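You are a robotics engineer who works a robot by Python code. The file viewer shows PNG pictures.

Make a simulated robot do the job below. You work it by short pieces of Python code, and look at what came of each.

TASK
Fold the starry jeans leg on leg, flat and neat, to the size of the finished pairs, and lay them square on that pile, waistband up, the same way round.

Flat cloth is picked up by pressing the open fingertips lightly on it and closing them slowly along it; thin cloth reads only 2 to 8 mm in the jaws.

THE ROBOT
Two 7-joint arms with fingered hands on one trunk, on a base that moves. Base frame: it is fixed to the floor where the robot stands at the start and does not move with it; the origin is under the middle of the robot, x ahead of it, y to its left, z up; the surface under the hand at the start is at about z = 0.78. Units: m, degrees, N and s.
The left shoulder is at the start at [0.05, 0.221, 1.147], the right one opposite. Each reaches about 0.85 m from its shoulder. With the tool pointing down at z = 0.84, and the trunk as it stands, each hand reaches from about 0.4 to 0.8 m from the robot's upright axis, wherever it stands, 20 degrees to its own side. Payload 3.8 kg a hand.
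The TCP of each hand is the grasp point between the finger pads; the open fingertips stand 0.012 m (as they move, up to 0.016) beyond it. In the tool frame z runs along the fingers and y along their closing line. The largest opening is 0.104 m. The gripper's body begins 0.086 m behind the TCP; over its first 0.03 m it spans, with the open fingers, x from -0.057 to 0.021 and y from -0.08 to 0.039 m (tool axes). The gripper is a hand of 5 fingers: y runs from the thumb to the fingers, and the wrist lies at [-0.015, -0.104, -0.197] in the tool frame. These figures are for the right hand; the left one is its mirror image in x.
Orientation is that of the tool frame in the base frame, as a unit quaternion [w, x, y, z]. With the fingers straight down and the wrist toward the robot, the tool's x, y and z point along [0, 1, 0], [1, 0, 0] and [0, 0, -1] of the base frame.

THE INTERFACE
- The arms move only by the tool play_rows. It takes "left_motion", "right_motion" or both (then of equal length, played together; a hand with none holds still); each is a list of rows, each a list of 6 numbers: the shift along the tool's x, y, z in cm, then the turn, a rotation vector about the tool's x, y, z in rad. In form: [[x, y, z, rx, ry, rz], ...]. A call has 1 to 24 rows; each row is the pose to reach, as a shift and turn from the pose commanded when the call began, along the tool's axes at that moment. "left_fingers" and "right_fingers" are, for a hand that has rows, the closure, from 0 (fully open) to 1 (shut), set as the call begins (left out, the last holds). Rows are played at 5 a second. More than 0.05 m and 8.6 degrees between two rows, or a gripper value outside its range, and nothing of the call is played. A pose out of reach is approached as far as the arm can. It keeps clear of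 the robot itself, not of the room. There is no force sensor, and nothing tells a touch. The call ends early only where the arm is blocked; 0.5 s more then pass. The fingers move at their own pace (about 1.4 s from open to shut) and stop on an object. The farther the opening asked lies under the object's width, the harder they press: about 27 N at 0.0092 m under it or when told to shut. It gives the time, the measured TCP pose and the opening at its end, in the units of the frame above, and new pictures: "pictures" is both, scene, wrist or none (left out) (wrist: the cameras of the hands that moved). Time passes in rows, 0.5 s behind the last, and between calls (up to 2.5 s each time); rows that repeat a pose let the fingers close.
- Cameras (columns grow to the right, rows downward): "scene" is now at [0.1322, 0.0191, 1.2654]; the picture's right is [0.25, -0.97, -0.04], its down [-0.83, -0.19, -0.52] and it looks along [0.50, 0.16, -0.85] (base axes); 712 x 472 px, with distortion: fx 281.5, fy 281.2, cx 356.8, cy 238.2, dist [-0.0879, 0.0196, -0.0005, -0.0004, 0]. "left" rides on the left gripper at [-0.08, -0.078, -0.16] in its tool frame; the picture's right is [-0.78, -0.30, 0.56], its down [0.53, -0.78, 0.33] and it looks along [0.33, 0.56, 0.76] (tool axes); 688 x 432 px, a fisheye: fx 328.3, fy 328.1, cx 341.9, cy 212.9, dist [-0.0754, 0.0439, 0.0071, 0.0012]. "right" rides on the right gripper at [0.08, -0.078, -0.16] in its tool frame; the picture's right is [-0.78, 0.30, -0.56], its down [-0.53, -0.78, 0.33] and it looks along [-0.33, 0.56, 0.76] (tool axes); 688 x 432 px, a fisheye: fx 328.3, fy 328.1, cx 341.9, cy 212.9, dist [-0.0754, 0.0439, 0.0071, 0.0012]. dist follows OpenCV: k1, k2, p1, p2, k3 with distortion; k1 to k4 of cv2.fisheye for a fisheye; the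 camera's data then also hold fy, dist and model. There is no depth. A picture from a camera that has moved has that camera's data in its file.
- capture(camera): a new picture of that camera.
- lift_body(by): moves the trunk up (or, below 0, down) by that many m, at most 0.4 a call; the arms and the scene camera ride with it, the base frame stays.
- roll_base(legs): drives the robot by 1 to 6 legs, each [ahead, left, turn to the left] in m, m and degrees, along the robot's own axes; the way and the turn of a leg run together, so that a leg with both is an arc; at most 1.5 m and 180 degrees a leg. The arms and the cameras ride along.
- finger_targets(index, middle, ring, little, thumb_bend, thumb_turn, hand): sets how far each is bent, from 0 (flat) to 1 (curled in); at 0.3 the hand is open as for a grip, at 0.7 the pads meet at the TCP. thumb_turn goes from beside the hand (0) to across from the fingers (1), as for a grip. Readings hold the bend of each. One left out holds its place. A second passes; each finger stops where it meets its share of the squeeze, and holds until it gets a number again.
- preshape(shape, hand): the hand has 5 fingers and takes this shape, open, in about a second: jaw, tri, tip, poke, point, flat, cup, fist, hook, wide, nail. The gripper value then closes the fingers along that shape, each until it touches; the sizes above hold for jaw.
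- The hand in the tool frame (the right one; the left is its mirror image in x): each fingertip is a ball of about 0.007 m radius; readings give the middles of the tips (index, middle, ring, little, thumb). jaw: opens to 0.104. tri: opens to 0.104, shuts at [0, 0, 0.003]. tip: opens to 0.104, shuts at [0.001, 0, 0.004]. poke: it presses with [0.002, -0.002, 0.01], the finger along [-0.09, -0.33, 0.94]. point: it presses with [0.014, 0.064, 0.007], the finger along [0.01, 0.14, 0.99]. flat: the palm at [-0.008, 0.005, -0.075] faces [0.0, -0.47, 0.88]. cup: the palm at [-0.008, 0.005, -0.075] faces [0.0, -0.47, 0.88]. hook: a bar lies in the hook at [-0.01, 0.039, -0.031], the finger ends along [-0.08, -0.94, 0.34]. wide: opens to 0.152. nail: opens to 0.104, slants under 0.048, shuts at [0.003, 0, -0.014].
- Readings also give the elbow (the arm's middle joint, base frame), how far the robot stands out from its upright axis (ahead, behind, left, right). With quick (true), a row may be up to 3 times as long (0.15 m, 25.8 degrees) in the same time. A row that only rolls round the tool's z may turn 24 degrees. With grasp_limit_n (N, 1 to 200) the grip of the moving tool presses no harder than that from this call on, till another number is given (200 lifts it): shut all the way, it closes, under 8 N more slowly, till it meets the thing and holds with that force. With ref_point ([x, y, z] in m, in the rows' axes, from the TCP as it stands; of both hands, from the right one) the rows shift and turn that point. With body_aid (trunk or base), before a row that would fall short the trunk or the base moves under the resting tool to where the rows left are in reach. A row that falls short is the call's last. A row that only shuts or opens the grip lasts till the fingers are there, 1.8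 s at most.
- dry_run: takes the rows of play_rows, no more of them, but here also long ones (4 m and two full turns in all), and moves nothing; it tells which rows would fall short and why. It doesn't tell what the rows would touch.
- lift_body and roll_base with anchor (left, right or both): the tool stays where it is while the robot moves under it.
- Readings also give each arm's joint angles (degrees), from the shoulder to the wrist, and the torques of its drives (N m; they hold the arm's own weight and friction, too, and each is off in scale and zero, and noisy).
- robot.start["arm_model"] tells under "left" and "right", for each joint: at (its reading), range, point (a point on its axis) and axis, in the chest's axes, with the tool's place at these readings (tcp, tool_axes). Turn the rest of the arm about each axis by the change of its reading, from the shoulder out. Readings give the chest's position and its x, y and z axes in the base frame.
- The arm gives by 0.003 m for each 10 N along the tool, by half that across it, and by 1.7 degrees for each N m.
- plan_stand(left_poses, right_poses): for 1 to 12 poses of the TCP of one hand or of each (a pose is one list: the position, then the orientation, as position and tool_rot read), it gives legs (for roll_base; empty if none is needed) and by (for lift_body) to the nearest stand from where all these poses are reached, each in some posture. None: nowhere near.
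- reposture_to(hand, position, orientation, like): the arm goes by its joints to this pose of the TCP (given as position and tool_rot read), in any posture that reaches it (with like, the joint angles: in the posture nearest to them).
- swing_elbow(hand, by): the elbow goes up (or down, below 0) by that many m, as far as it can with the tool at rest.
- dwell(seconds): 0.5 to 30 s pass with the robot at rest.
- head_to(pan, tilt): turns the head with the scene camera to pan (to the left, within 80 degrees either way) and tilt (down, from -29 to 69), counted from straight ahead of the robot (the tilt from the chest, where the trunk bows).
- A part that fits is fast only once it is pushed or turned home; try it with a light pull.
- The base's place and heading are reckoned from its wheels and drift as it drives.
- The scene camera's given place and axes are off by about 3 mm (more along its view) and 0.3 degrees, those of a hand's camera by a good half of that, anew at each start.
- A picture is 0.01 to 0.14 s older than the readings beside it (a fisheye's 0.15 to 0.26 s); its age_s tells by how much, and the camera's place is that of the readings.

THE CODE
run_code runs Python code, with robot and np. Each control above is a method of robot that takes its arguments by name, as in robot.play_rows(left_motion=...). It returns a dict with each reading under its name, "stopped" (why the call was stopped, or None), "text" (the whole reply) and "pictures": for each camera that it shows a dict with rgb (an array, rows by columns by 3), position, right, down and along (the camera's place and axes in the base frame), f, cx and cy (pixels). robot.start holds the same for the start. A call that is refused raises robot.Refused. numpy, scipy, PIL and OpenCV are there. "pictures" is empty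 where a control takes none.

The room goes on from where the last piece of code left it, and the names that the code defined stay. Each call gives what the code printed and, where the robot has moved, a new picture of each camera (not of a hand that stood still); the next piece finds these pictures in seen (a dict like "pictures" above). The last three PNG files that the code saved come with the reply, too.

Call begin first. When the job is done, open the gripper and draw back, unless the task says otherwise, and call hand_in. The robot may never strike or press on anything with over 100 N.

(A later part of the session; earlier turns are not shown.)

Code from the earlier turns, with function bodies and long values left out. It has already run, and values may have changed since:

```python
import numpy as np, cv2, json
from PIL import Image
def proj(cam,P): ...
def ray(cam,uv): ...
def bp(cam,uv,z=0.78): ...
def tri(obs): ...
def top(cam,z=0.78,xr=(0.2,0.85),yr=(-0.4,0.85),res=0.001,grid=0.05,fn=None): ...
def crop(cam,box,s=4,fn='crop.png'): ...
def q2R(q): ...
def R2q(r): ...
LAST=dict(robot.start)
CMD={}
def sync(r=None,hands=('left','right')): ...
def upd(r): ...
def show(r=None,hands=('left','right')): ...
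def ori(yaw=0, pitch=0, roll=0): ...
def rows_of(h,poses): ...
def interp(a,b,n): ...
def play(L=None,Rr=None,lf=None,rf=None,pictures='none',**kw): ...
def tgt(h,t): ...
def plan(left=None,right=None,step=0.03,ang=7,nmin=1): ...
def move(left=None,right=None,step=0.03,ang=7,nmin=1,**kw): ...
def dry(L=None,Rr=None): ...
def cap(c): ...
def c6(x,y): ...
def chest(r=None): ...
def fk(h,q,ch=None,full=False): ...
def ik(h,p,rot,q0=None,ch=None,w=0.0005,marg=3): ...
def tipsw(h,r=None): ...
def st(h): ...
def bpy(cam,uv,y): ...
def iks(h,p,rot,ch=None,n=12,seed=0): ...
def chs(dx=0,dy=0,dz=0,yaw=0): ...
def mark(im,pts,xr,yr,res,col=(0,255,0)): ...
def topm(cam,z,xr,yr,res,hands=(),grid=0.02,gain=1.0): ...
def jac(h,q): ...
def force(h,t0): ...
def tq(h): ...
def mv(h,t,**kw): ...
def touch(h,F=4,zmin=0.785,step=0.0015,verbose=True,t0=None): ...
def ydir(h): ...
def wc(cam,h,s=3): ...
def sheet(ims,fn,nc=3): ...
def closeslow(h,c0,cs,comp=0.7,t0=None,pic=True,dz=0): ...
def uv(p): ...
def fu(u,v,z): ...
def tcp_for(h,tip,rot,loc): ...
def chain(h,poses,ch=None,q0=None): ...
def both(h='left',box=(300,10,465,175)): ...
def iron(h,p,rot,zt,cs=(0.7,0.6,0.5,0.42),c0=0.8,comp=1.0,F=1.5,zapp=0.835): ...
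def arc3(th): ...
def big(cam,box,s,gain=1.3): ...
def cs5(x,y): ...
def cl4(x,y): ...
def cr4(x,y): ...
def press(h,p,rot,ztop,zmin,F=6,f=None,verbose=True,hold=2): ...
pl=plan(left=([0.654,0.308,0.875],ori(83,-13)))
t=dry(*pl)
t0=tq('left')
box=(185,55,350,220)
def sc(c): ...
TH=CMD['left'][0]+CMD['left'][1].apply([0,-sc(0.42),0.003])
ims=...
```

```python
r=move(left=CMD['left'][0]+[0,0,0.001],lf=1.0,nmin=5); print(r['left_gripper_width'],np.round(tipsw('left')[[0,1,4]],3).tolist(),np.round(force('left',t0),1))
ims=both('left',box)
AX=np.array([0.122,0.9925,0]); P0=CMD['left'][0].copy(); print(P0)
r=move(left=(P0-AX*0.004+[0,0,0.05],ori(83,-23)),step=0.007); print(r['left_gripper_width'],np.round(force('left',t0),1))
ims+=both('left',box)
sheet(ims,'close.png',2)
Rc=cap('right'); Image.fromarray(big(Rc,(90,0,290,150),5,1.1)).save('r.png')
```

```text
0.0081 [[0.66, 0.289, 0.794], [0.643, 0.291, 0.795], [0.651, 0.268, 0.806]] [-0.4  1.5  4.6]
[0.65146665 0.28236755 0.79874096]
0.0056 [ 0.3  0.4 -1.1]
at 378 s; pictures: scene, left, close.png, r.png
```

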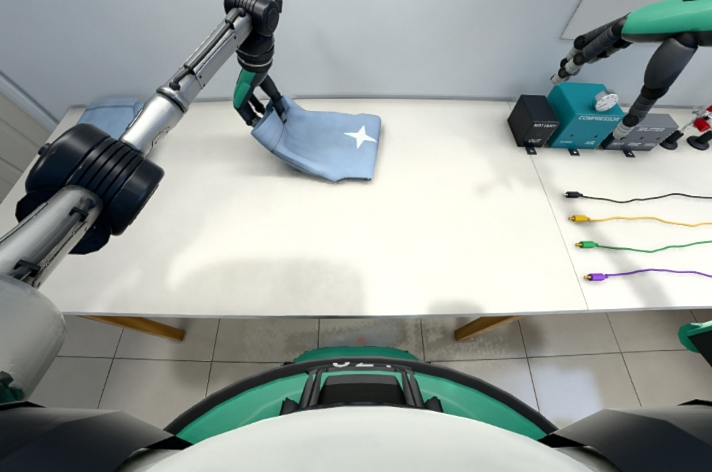

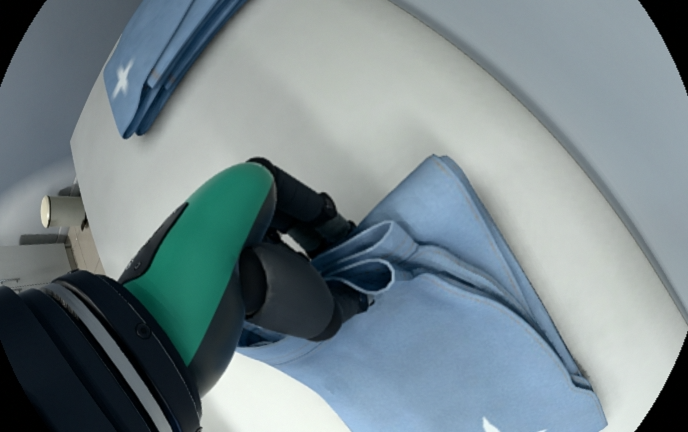

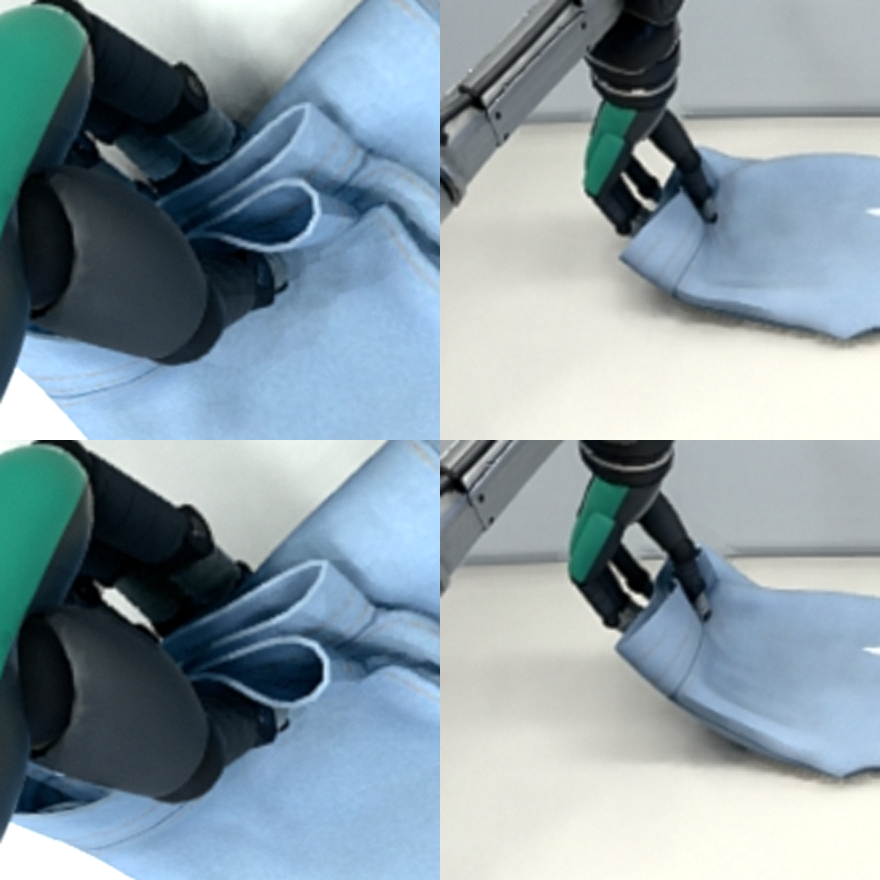

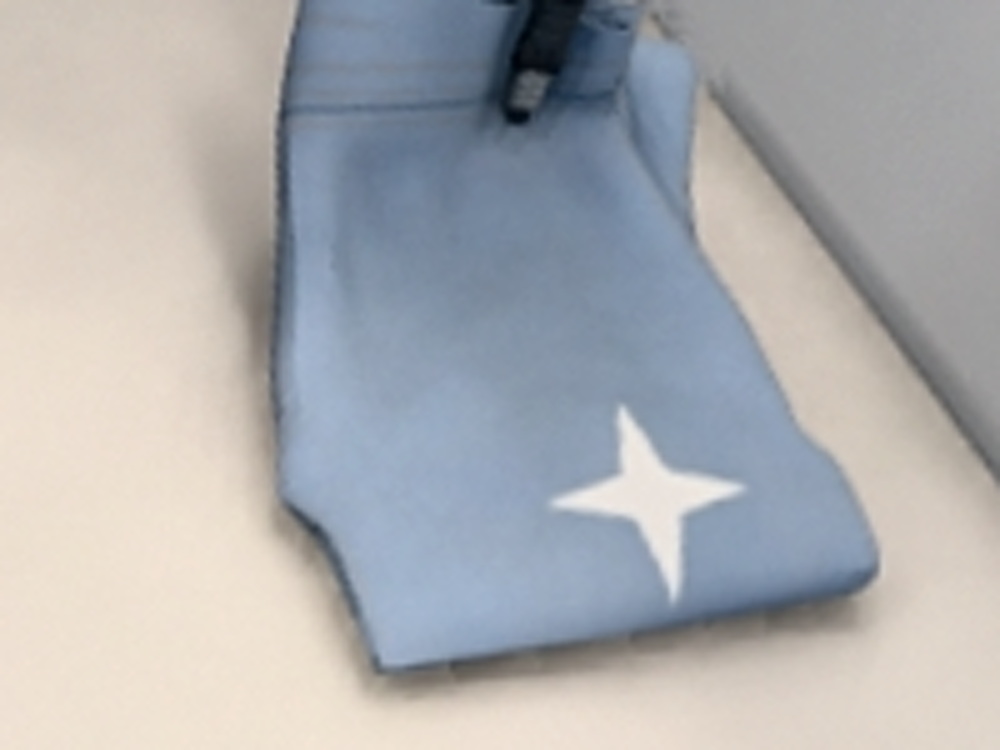

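```python
print(LAST['left_fingertips'],LAST['left_bend'])
def campose(h,p,rot):
    sx=1 if h=='right' else -1
    return np.array(p)+rot.apply([0.08*sx,-0.078,-0.16]), rot.apply([-0.33*sx,0.56,0.76])
for p,ro in [([0.50,0.16,0.86],ori(20,35)),([0.48,0.2,0.86],ori(10,35))]:
    print(np.round(campose('right',p,ro),2)); print(dry(*plan(right=(p,ro))))
    print(chain('right',[(p,ro)]))
```

```text
[[-0.0078, 0.0122, 0.0033], [0.0108, 0.01, 0.0037], [0.027, 0.0059, -0.0004], [0.0414, 0.0073, -0.0119], [-0.0013, -0.0122, 0.0036]] [0.66, 0.67, 0.7, 0.71, 0.66, 1.0]
[[ 0.33  0.18  0.95]
 [ 0.95 -0.   -0.3 ]]
every row is in reach
right fingertips at the last pose, as now bent (base frame): [[0.542, 0.181, 0.89], [0.548, 0.165, 0.89], [0.552, 0.149, 0.894], [0.545, 0.132, 0.905], [0.46, 0.145, 0.828]]
   [19, 15, -52, 116, -30, -55, 48] e=0.000 a=0.0 elbow [0.15, -0.19, 0.88]
[[ 0.31  0.25  0.95]
 [ 0.94 -0.17 -0.3 ]]
every row is in reach
right fingertips at the last pose, as now bent (base frame): [[0.525, 0.214, 0.89], [0.528, 0.197, 0.89], [0.529, 0.18, 0.894], [0.519, 0.164, 0.904], [0.438, 0.192, 0.828]]
   [24, 6, -63, 109, -44, -71, 61] e=0.000 a=0.0 elbow [0.17, -0.15, 0.88]
at 378 s; pictures: scene
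```

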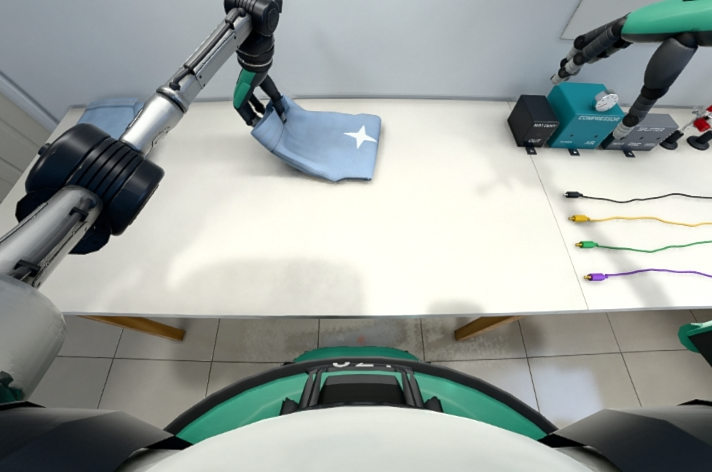

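```python
L=[]
for h_ in np.arange(0.06,0.141,0.01):
    L.append((P0-AX*(0.235-np.sqrt(0.235**2-h_**2))*1.1+[0,0,h_],ori(83,-23+100*(h_-0.05))))
t=dry(L);print(t)
if 'every row' in t:
    r=play(L); show(hands=['left']); print(LAST['left_fingertips'],np.round(force('left',t0),1))
    c=cap('scene'); crop(c,(200,20,400,200),5,'c.png')
```

```text
every row is in reach
left fingertips at the last pose, as now bent (base frame): [[0.654, 0.24, 0.933], [0.635, 0.242, 0.933], [0.619, 0.24, 0.938], [0.605, 0.245, 0.95], [0.645, 0.218, 0.94]]
t 379.7 stopped None
  left [0.645, 0.2294, 0.9409] [-0.005, 0.062, 0.991, -0.121] w 0.0055 err mm [-0.3 -2.5  2.2] j [81.5, 11.8, -57.9, 57.8, 38.2, -113.9, 111.0] elbow [0.3445, 0.3428, 1.0884]
[[-0.0081, 0.012, 0.0055], [0.0099, 0.0108, 0.0041], [0.027, 0.0059, -0.0004], [0.0414, 0.0073, -0.0119], [-0.0013, -0.0122, 0.0036]] [ 0.9 -0.7 -2.3]
at 380 s; pictures: scene, left, c.png
```

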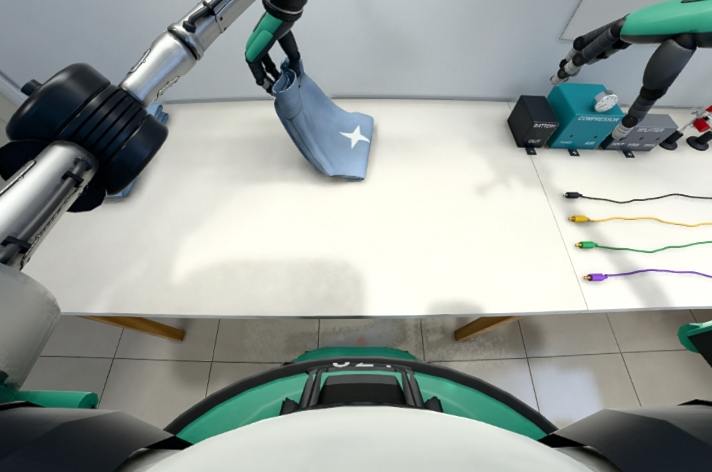

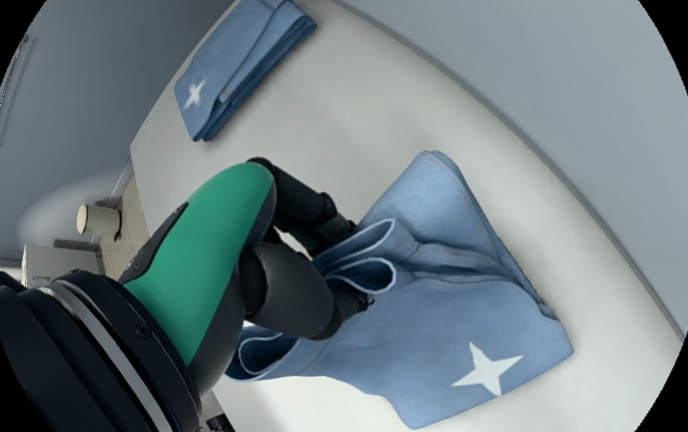

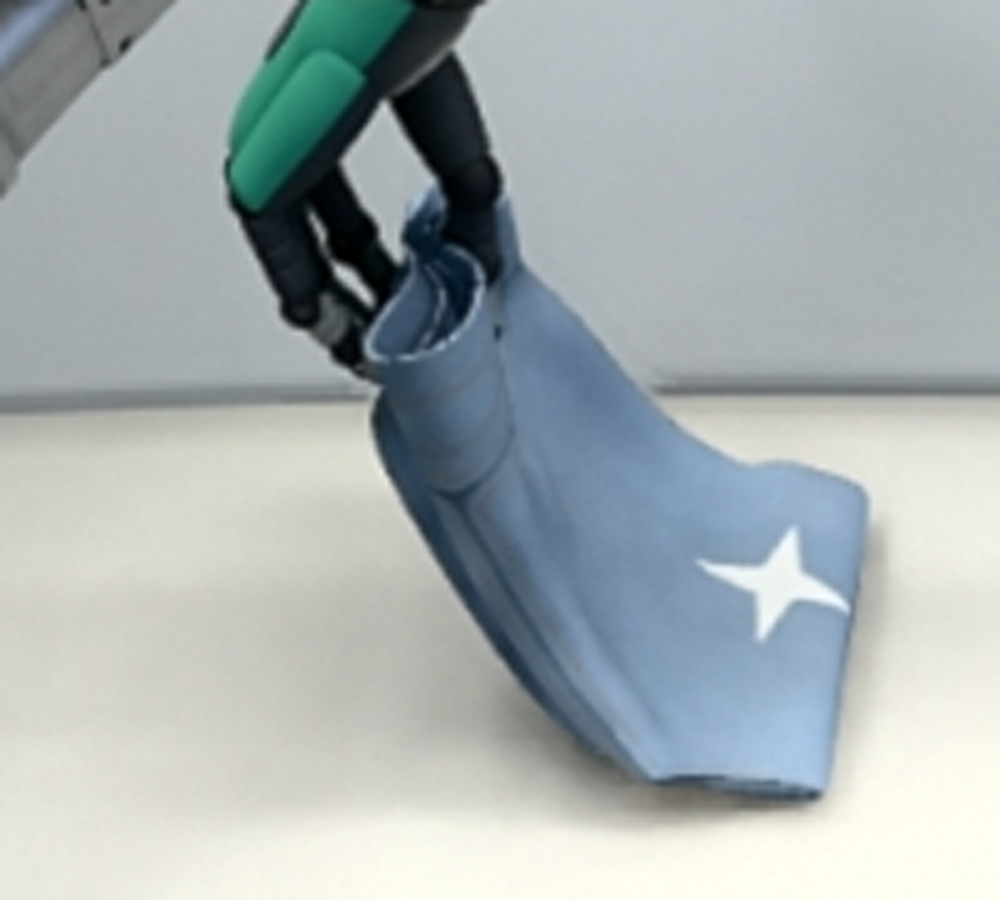

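```python
Lc=cap('left'); Image.fromarray(big(Lc,(280,130,500,330),5,1.6)).save('l.png')
crop(c,(245,55,315,125),14,'c.png')
print(np.round(tipsw('left'),3)); print(np.round(proj(c,tipsw('left')),1)); print(np.round(proj(Lc,tipsw('left')),1))
```

```text
[[0.654 0.239 0.933]
 [0.636 0.24  0.934]
 [0.619 0.239 0.94 ]
 [0.605 0.244 0.95 ]
 [0.645 0.217 0.94 ]]
[[286.1  86.1]
 [283.6  91. ]
 [282.1  94.1]
 [276.3  93.6]
 [295.7  85.6]]
[[359.5 251.4]
 [336.2 266.5]
 [313.7 284. ]
 [285.1 288.6]
 [361.7 290.5]]
at 380 s; pictures: l.png, c.png
```

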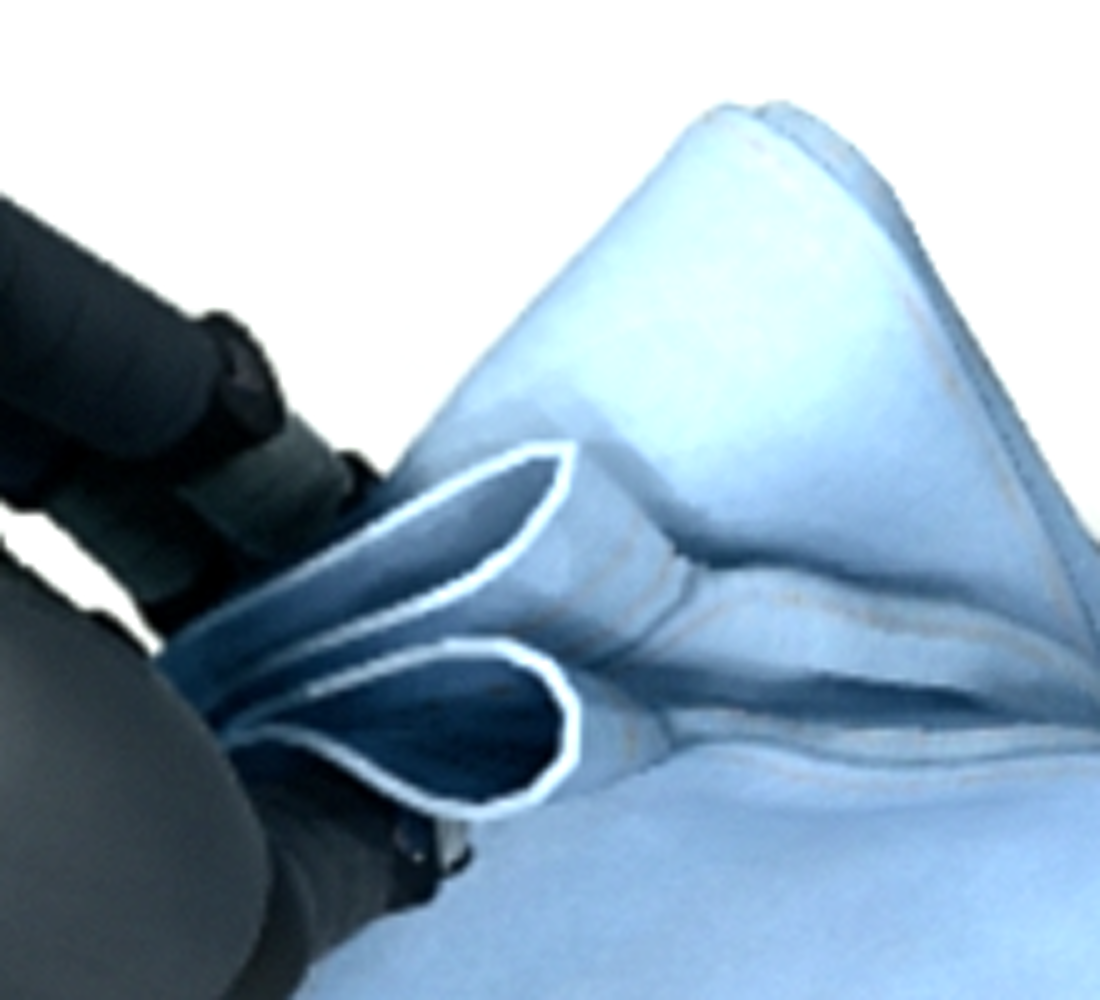

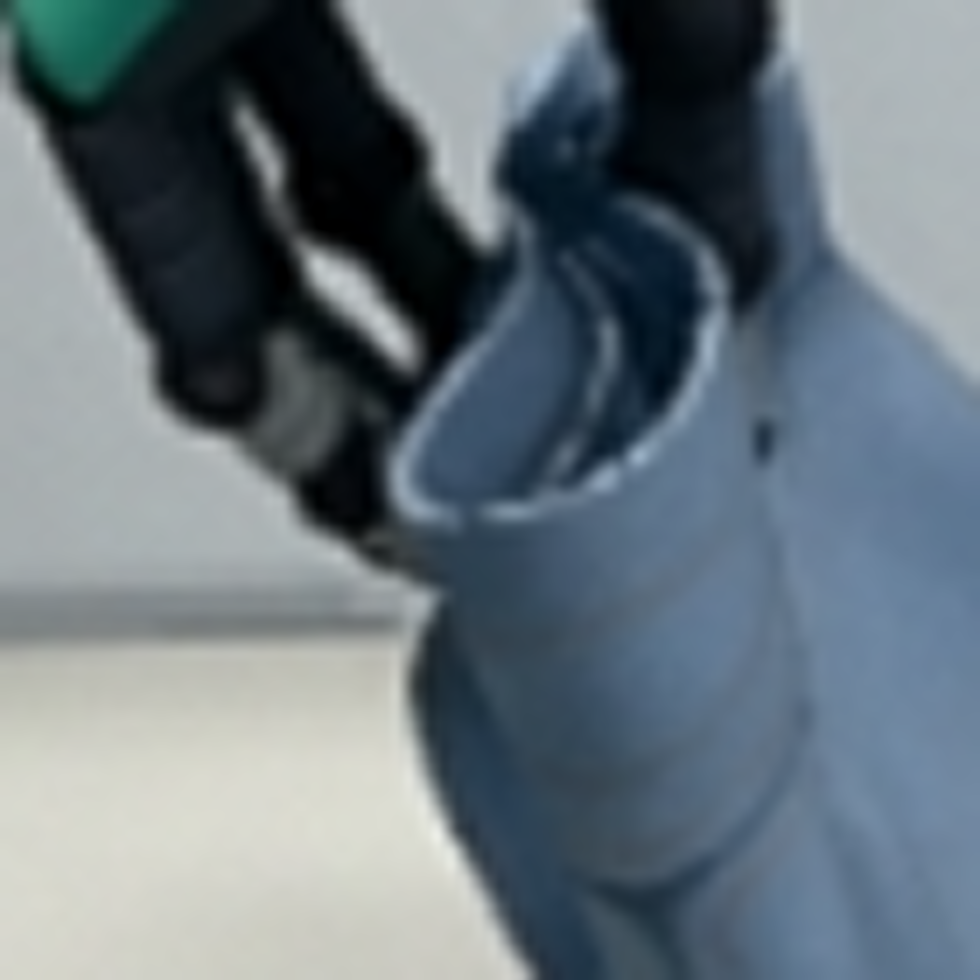

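```python
r=upd(robot.lift_body(by=0.06)); sync(); show(hands=['left'])
pl=plan(left=(CMD['left'][0]-AX*0.045,ori(80,-9)),step=0.008); t=dry(*pl); print(t)
if 'every row' in t: play(*pl)
ims=both('left',(200,20,400,220))
r=upd(robot.lift_body(by=0.05)); sync(); show(hands=['left']); print(LAST['left_fingertips'])
ims+=both('left',(200,20,400,220)); sheet(ims,'close.png',2)
```

```text
t 381.2 stopped None
  left [0.646, 0.2292, 0.9993] [-0.007, 0.06, 0.991, -0.121] w 0.0055 err mm [0. 0. 0.] j [71.7, -0.2, -32.4, 48.8, 7.3, -114.2, 97.3] elbow [0.3256, 0.2931, 1.1283]
every row is in reach
left fingertips at the last pose, as now bent (base frame): [[0.643, 0.197, 0.994], [0.63, 0.198, 0.994], [0.614, 0.197, 0.999], [0.6, 0.202, 1.011], [0.637, 0.174, 0.999]]
t 384.7 stopped None
  left [0.6396, 0.1847, 1.0484] [-0.007, 0.089, 0.993, -0.08] w 0.0056 err mm [0. 0. 0.] j [71.0, -11.6, -24.5, 39.6, -9.5, -110.8, 93.6] elbow [0.3123, 0.2357, 1.1924]
[[-0.0016, 0.0129, 0.0052], [0.0115, 0.0107, 0.0045], [0.027, 0.0059, -0.0004], [0.0414, 0.0073, -0.0119], [-0.0006, -0.0122, 0.0021]]
at 385 s; pictures: scene, right, left, close.png
```

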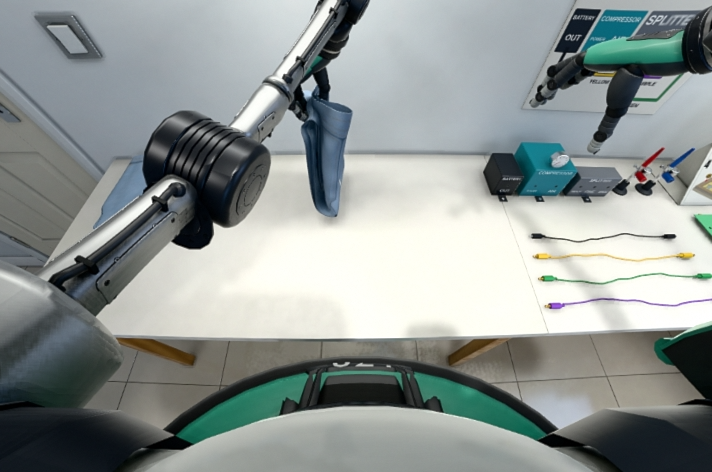

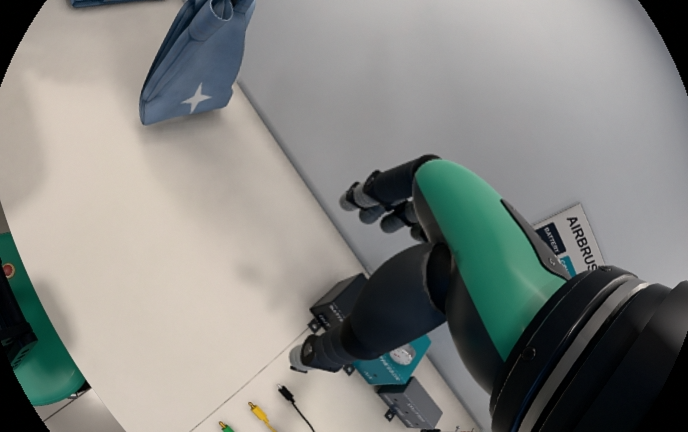

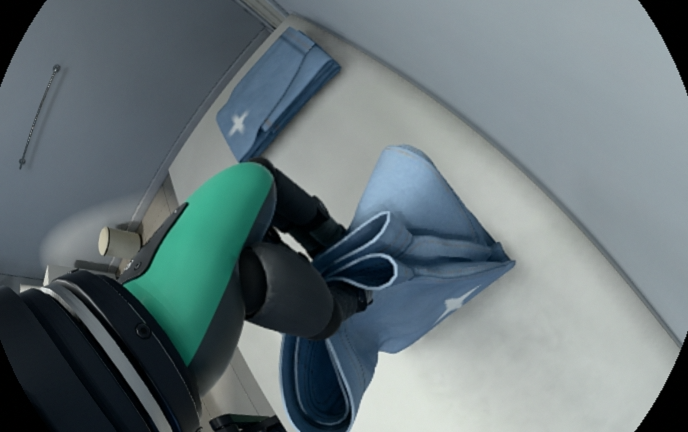

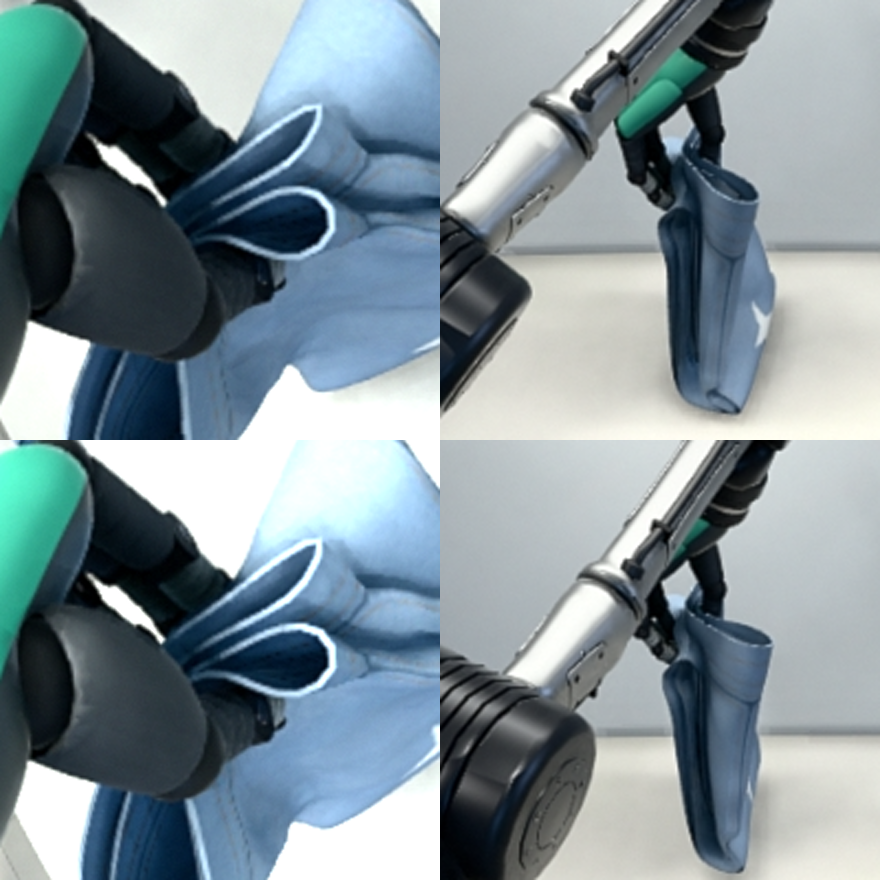

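```python
pl=plan(left=([0.53,0.31,1.10],ori(2,-8)),step=0.012,ang=4); t=dry(*pl); print(t)
if 'every row' in t:
    play(*pl); show(hands=['left']); print(LAST['left_fingertips'])
    r=upd(robot.head_to(pan=25,tilt=42))
```

```text
every row is in reach
left fingertips at the last pose, as now bent (base frame): [[0.542, 0.309, 1.095], [0.539, 0.322, 1.096], [0.534, 0.338, 1.101], [0.536, 0.353, 1.113], [0.517, 0.31, 1.1]]
t 391.9 stopped None
  left [0.5281, 0.3109, 1.1005] [-0.048, 0.691, 0.72, -0.047] w 0.0044 err mm [-1.9  0.9  0.5] j [51.2, 40.3, -30.7, 106.6, 44.9, -101.0, 34.5] elbow [0.2236, 0.4792, 1.1363]
[[-0.001, 0.014, 0.0049], [0.0102, 0.0099, 0.0035], [0.027, 0.0037, -0.0007], [0.0417, 0.0064, -0.0112], [-0.0057, -0.0091, 0.003]]
at 393 s; pictures: scene, left
```

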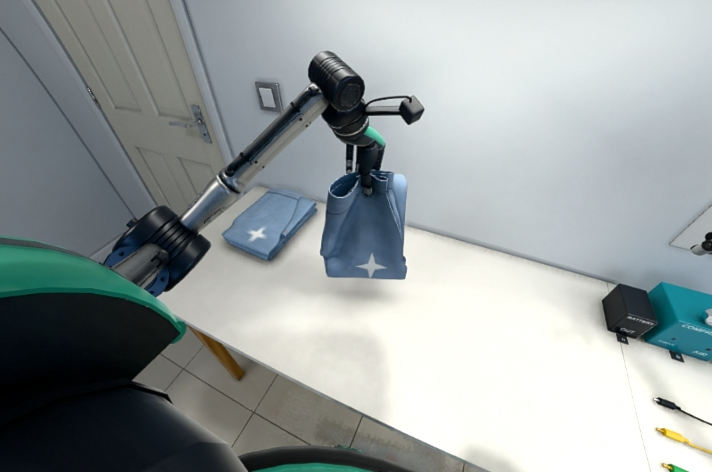

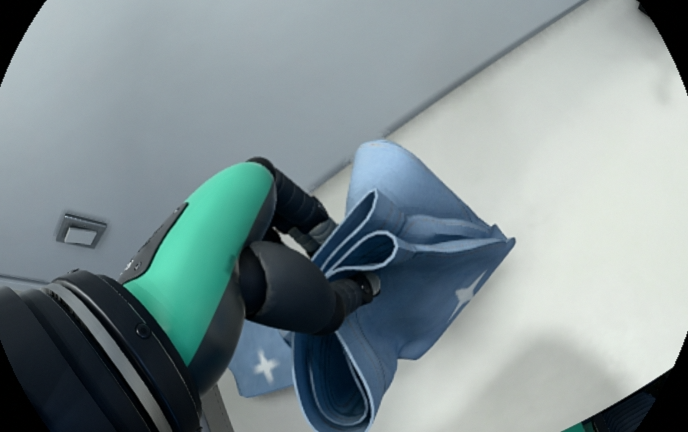

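```python
c=seen['scene'];Lc=seen['left']
crop(c,(300,150,440,300),7,'c.png'); Image.fromarray(big(Lc,(280,130,540,430),4,1.4)).save('l.png')
for k,a,b in [('BR',(406,277),(514,240)),('BL',(326,276),(418,357)),('star',(371,266),(465,295))]:
    p,e=tri([(c,a),(Lc,b)]);print(k,np.round(p,3),np.round(e,4))
```

```text
BR [0.529 0.206 0.887] [0.0005 0.0005]
BL [0.453 0.377 0.877] [0.0037 0.0037]
star [0.498 0.282 0.918] [0.0011 0.0011]
at 393 s; pictures: c.png, l.png
```

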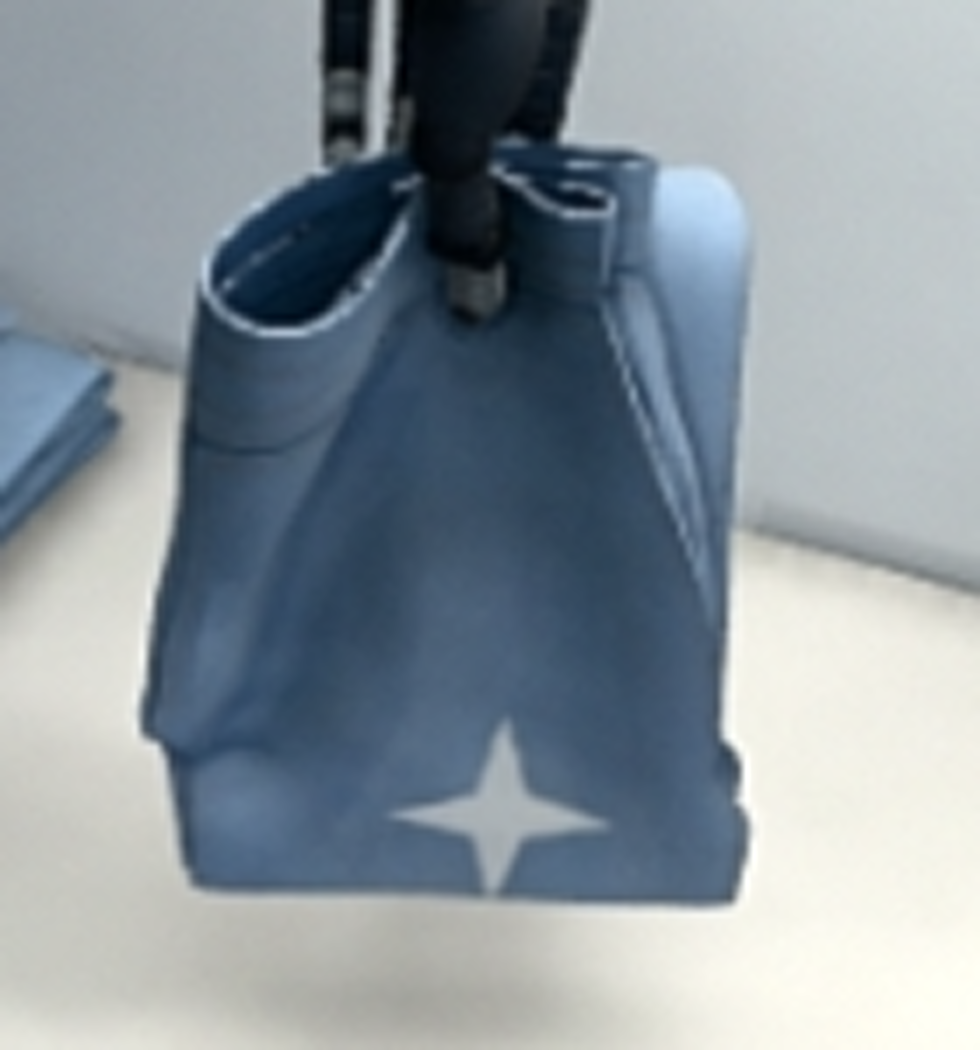

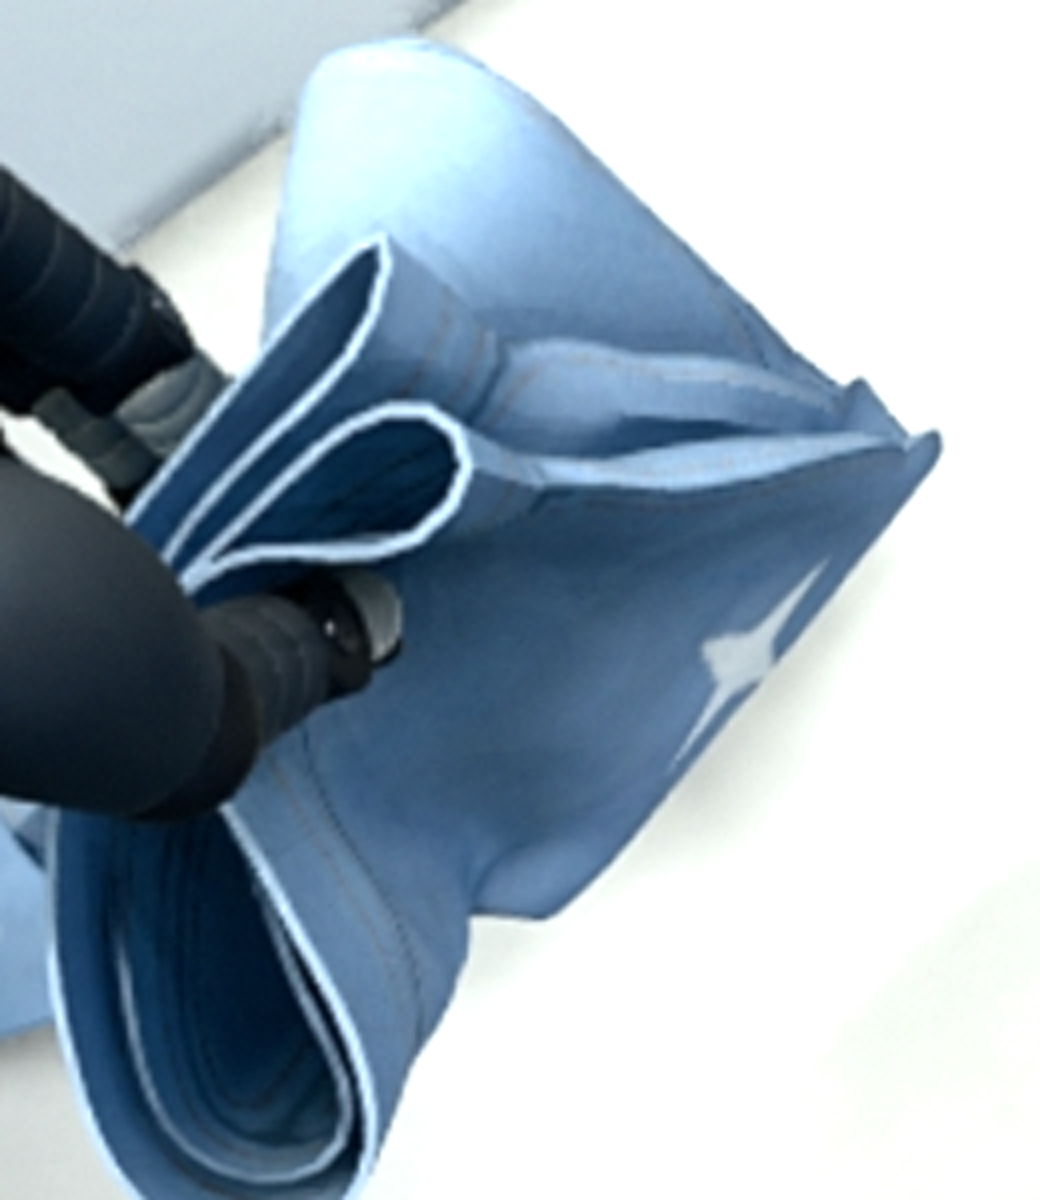

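```python
r=upd(robot.roll_base(legs=[[0.012,0.385,0]])); sync(); print(r['robot x, y, heading'])
pl=plan(left=([0.54,0.703,1.075],ori(-20,-8)),step=0.012,ang=5)
play(*pl); show(hands=['left']); print(LAST['left_fingertips'])
Lc=cap('left'); c=cap('scene')
crop(c,(260,130,460,330),5,'c.png')
```

```text
[0.0188, 0.4646, 2.2]
t 398.1 stopped None
  left [0.5388, 0.7021, 1.0759] [-0.058, 0.817, 0.572, -0.04] w 0.0044 err mm [-1.2 -0.9  0.9] j [49.7, 41.1, -30.0, 99.9, 54.8, -91.5, 9.9] elbow [0.212, 0.8728, 1.1361]
[[-0.0005, 0.0132, 0.0049], [0.0113, 0.0099, 0.0029], [0.027, 0.0037, -0.0007], [0.0417, 0.0064, -0.0112], [-0.0072, -0.0084, 0.0009]]
at 398 s; pictures: scene, right, left, c.png
```

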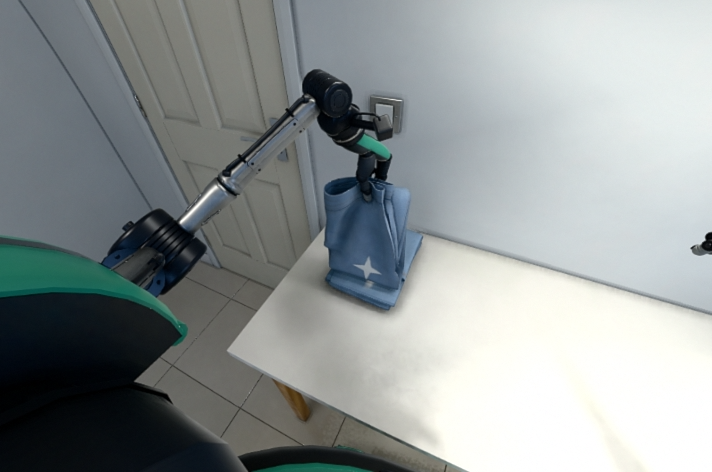

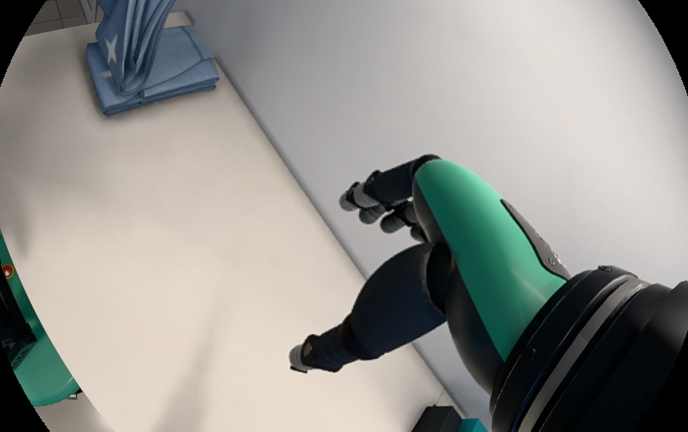

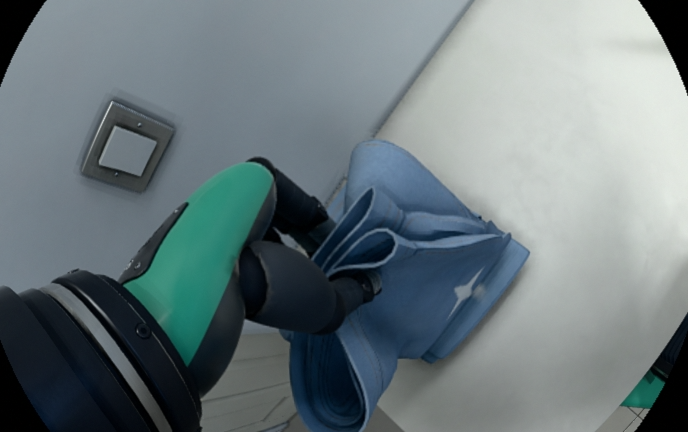

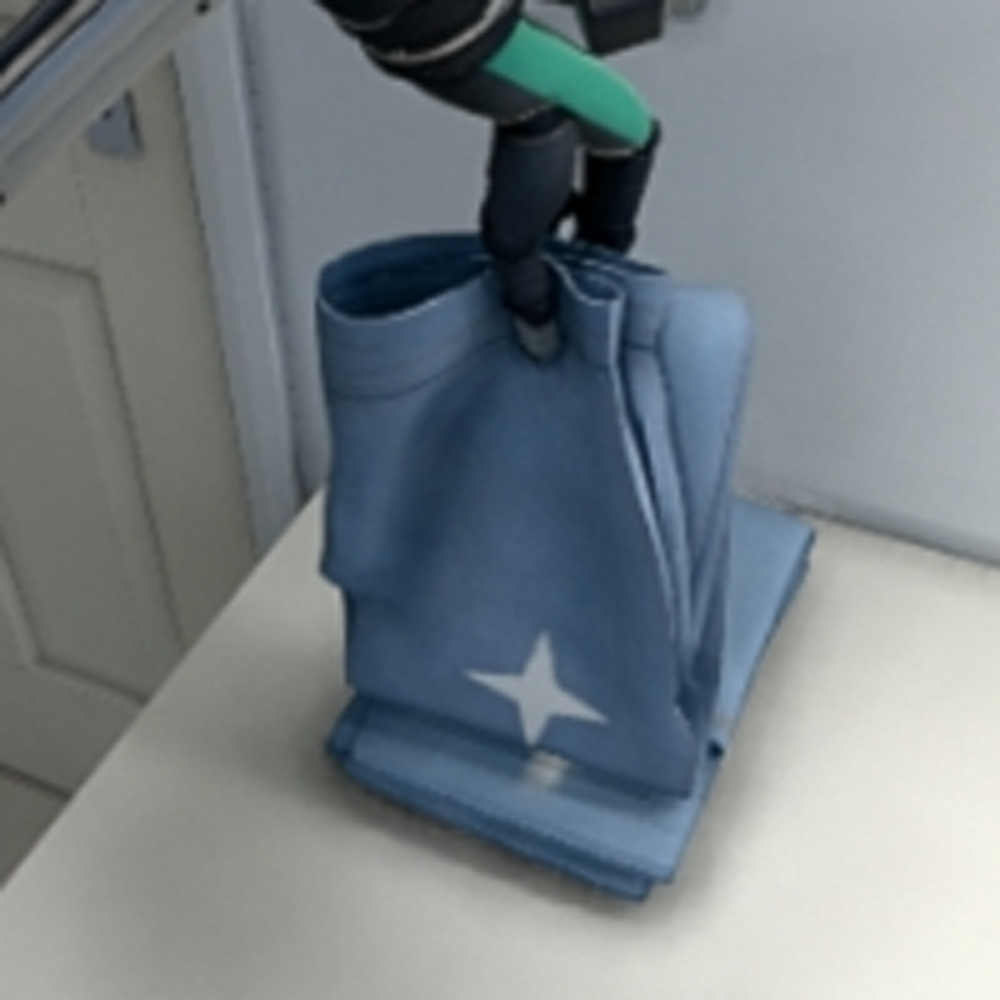

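```python
def c5(x,y): return (260+x/5-0.4,130+y/5-0.4)
Image.fromarray(big(Lc,(380,190,560,380),6,1.5)).save('l.png')
Rc=cap('right'); Image.fromarray(big(Rc,(70,0,240,130),7,1.3)).save('r.png')
for k,a,b in [('BR',c5(692,797),(511,234)),('BL',c5(347,688),(419,357)),('star',c5(536,698),(464,292)),('pileNR',c5(670,875),(529,251))]:
    p,e=tri([(c,a),(Lc,b)]);print(k,np.round(p,3),np.round(e,4))
print(bp(c,[c5(670,872),c5(812,527),c5(352,755)],0.824))
```

```text
BR [0.506 0.604 0.859] [0.0023 0.0023]
BL [0.492 0.789 0.855] [0.0019 0.0019]
star [0.503 0.687 0.89 ] [0.0012 0.0012]
pileNR [0.477 0.602 0.833] [0.0015 0.0015]
[[0.48357395 0.60541746 0.824     ]
 [0.74942877 0.62052929 0.824     ]
 [0.47526537 0.7802934  0.824     ]]
at 399 s; pictures: l.png, r.png
```

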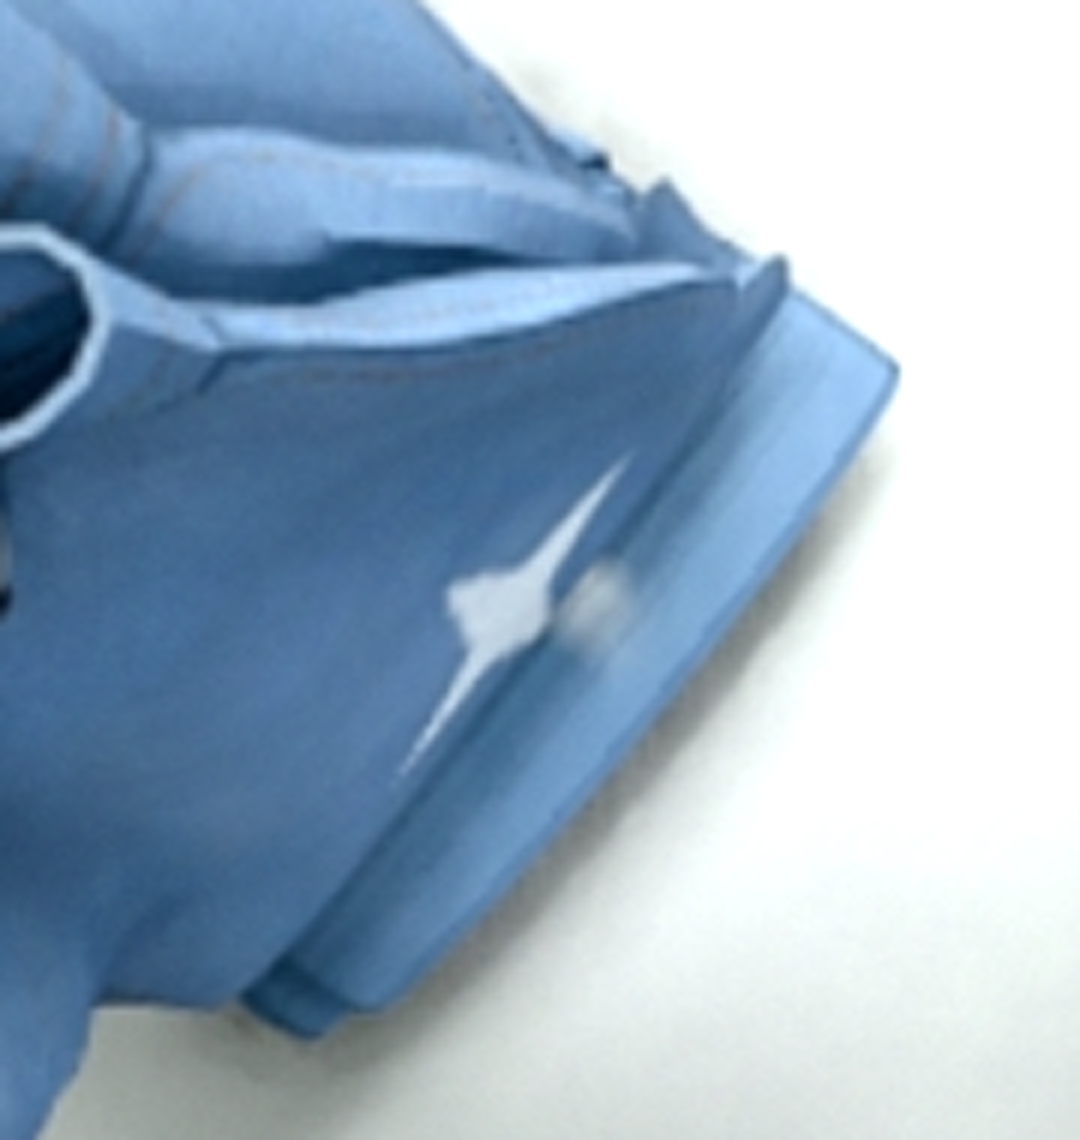

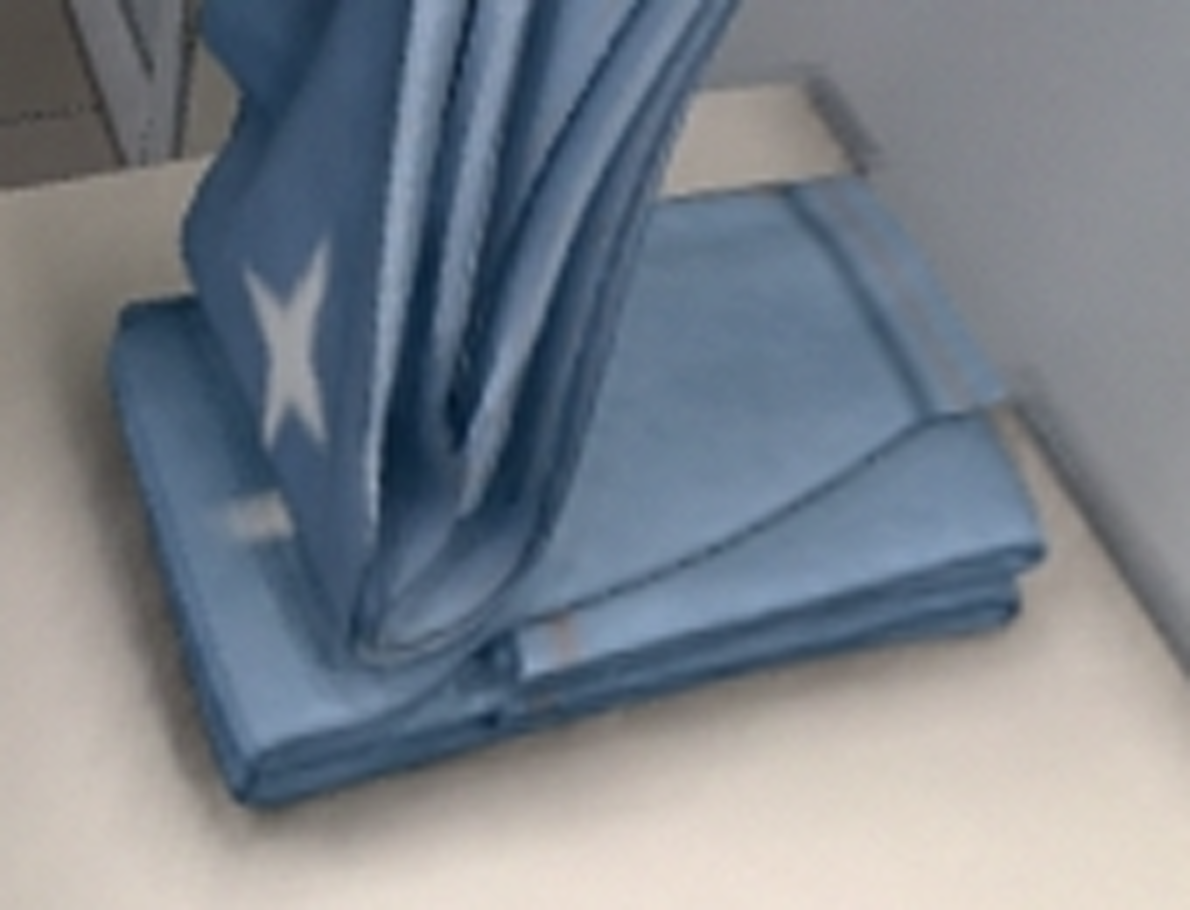

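```python
move(left=([0.521,0.703,1.068],ori(-21.5,-8)),step=0.005)
L=[(np.array([x,0.703+0.04*(x-0.52),z]),ori(-21.5,-8)) for x,z in [(0.521,1.06),(0.521,1.053),(0.525,1.048),(0.532,1.044),(0.542,1.04),(0.553,1.035),(0.565,1.03),(0.578,1.024),(0.59,1.017),(0.602,1.009)]]
play(L); show(hands=['left']); print(LAST['left_fingertips'])
Lc=cap('left'); c=cap('scene');Rc=cap('right')
crop(c,(280,140,460,320),5,'c.png'); Image.fromarray(big(Rc,(70,0,240,130),7,1.3)).save('r.png')
```

```text
t 402.6 stopped None
  left [0.6015, 0.7087, 1.0097] [-0.058, 0.824, 0.562, -0.04] w 0.0045 err mm [-0.5  2.4  0.7] j [51.9, 33.6, -34.3, 80.8, 50.6, -80.8, -0.4] elbow [0.2308, 0.8399, 1.1268]
[[-0.0005, 0.0132, 0.0049], [0.0113, 0.0099, 0.0029], [0.027, 0.0037, -0.0007], [0.0417, 0.0064, -0.0112], [-0.0072, -0.0084, 0.0009]]
at 403 s; pictures: scene, left, c.png, r.png
```

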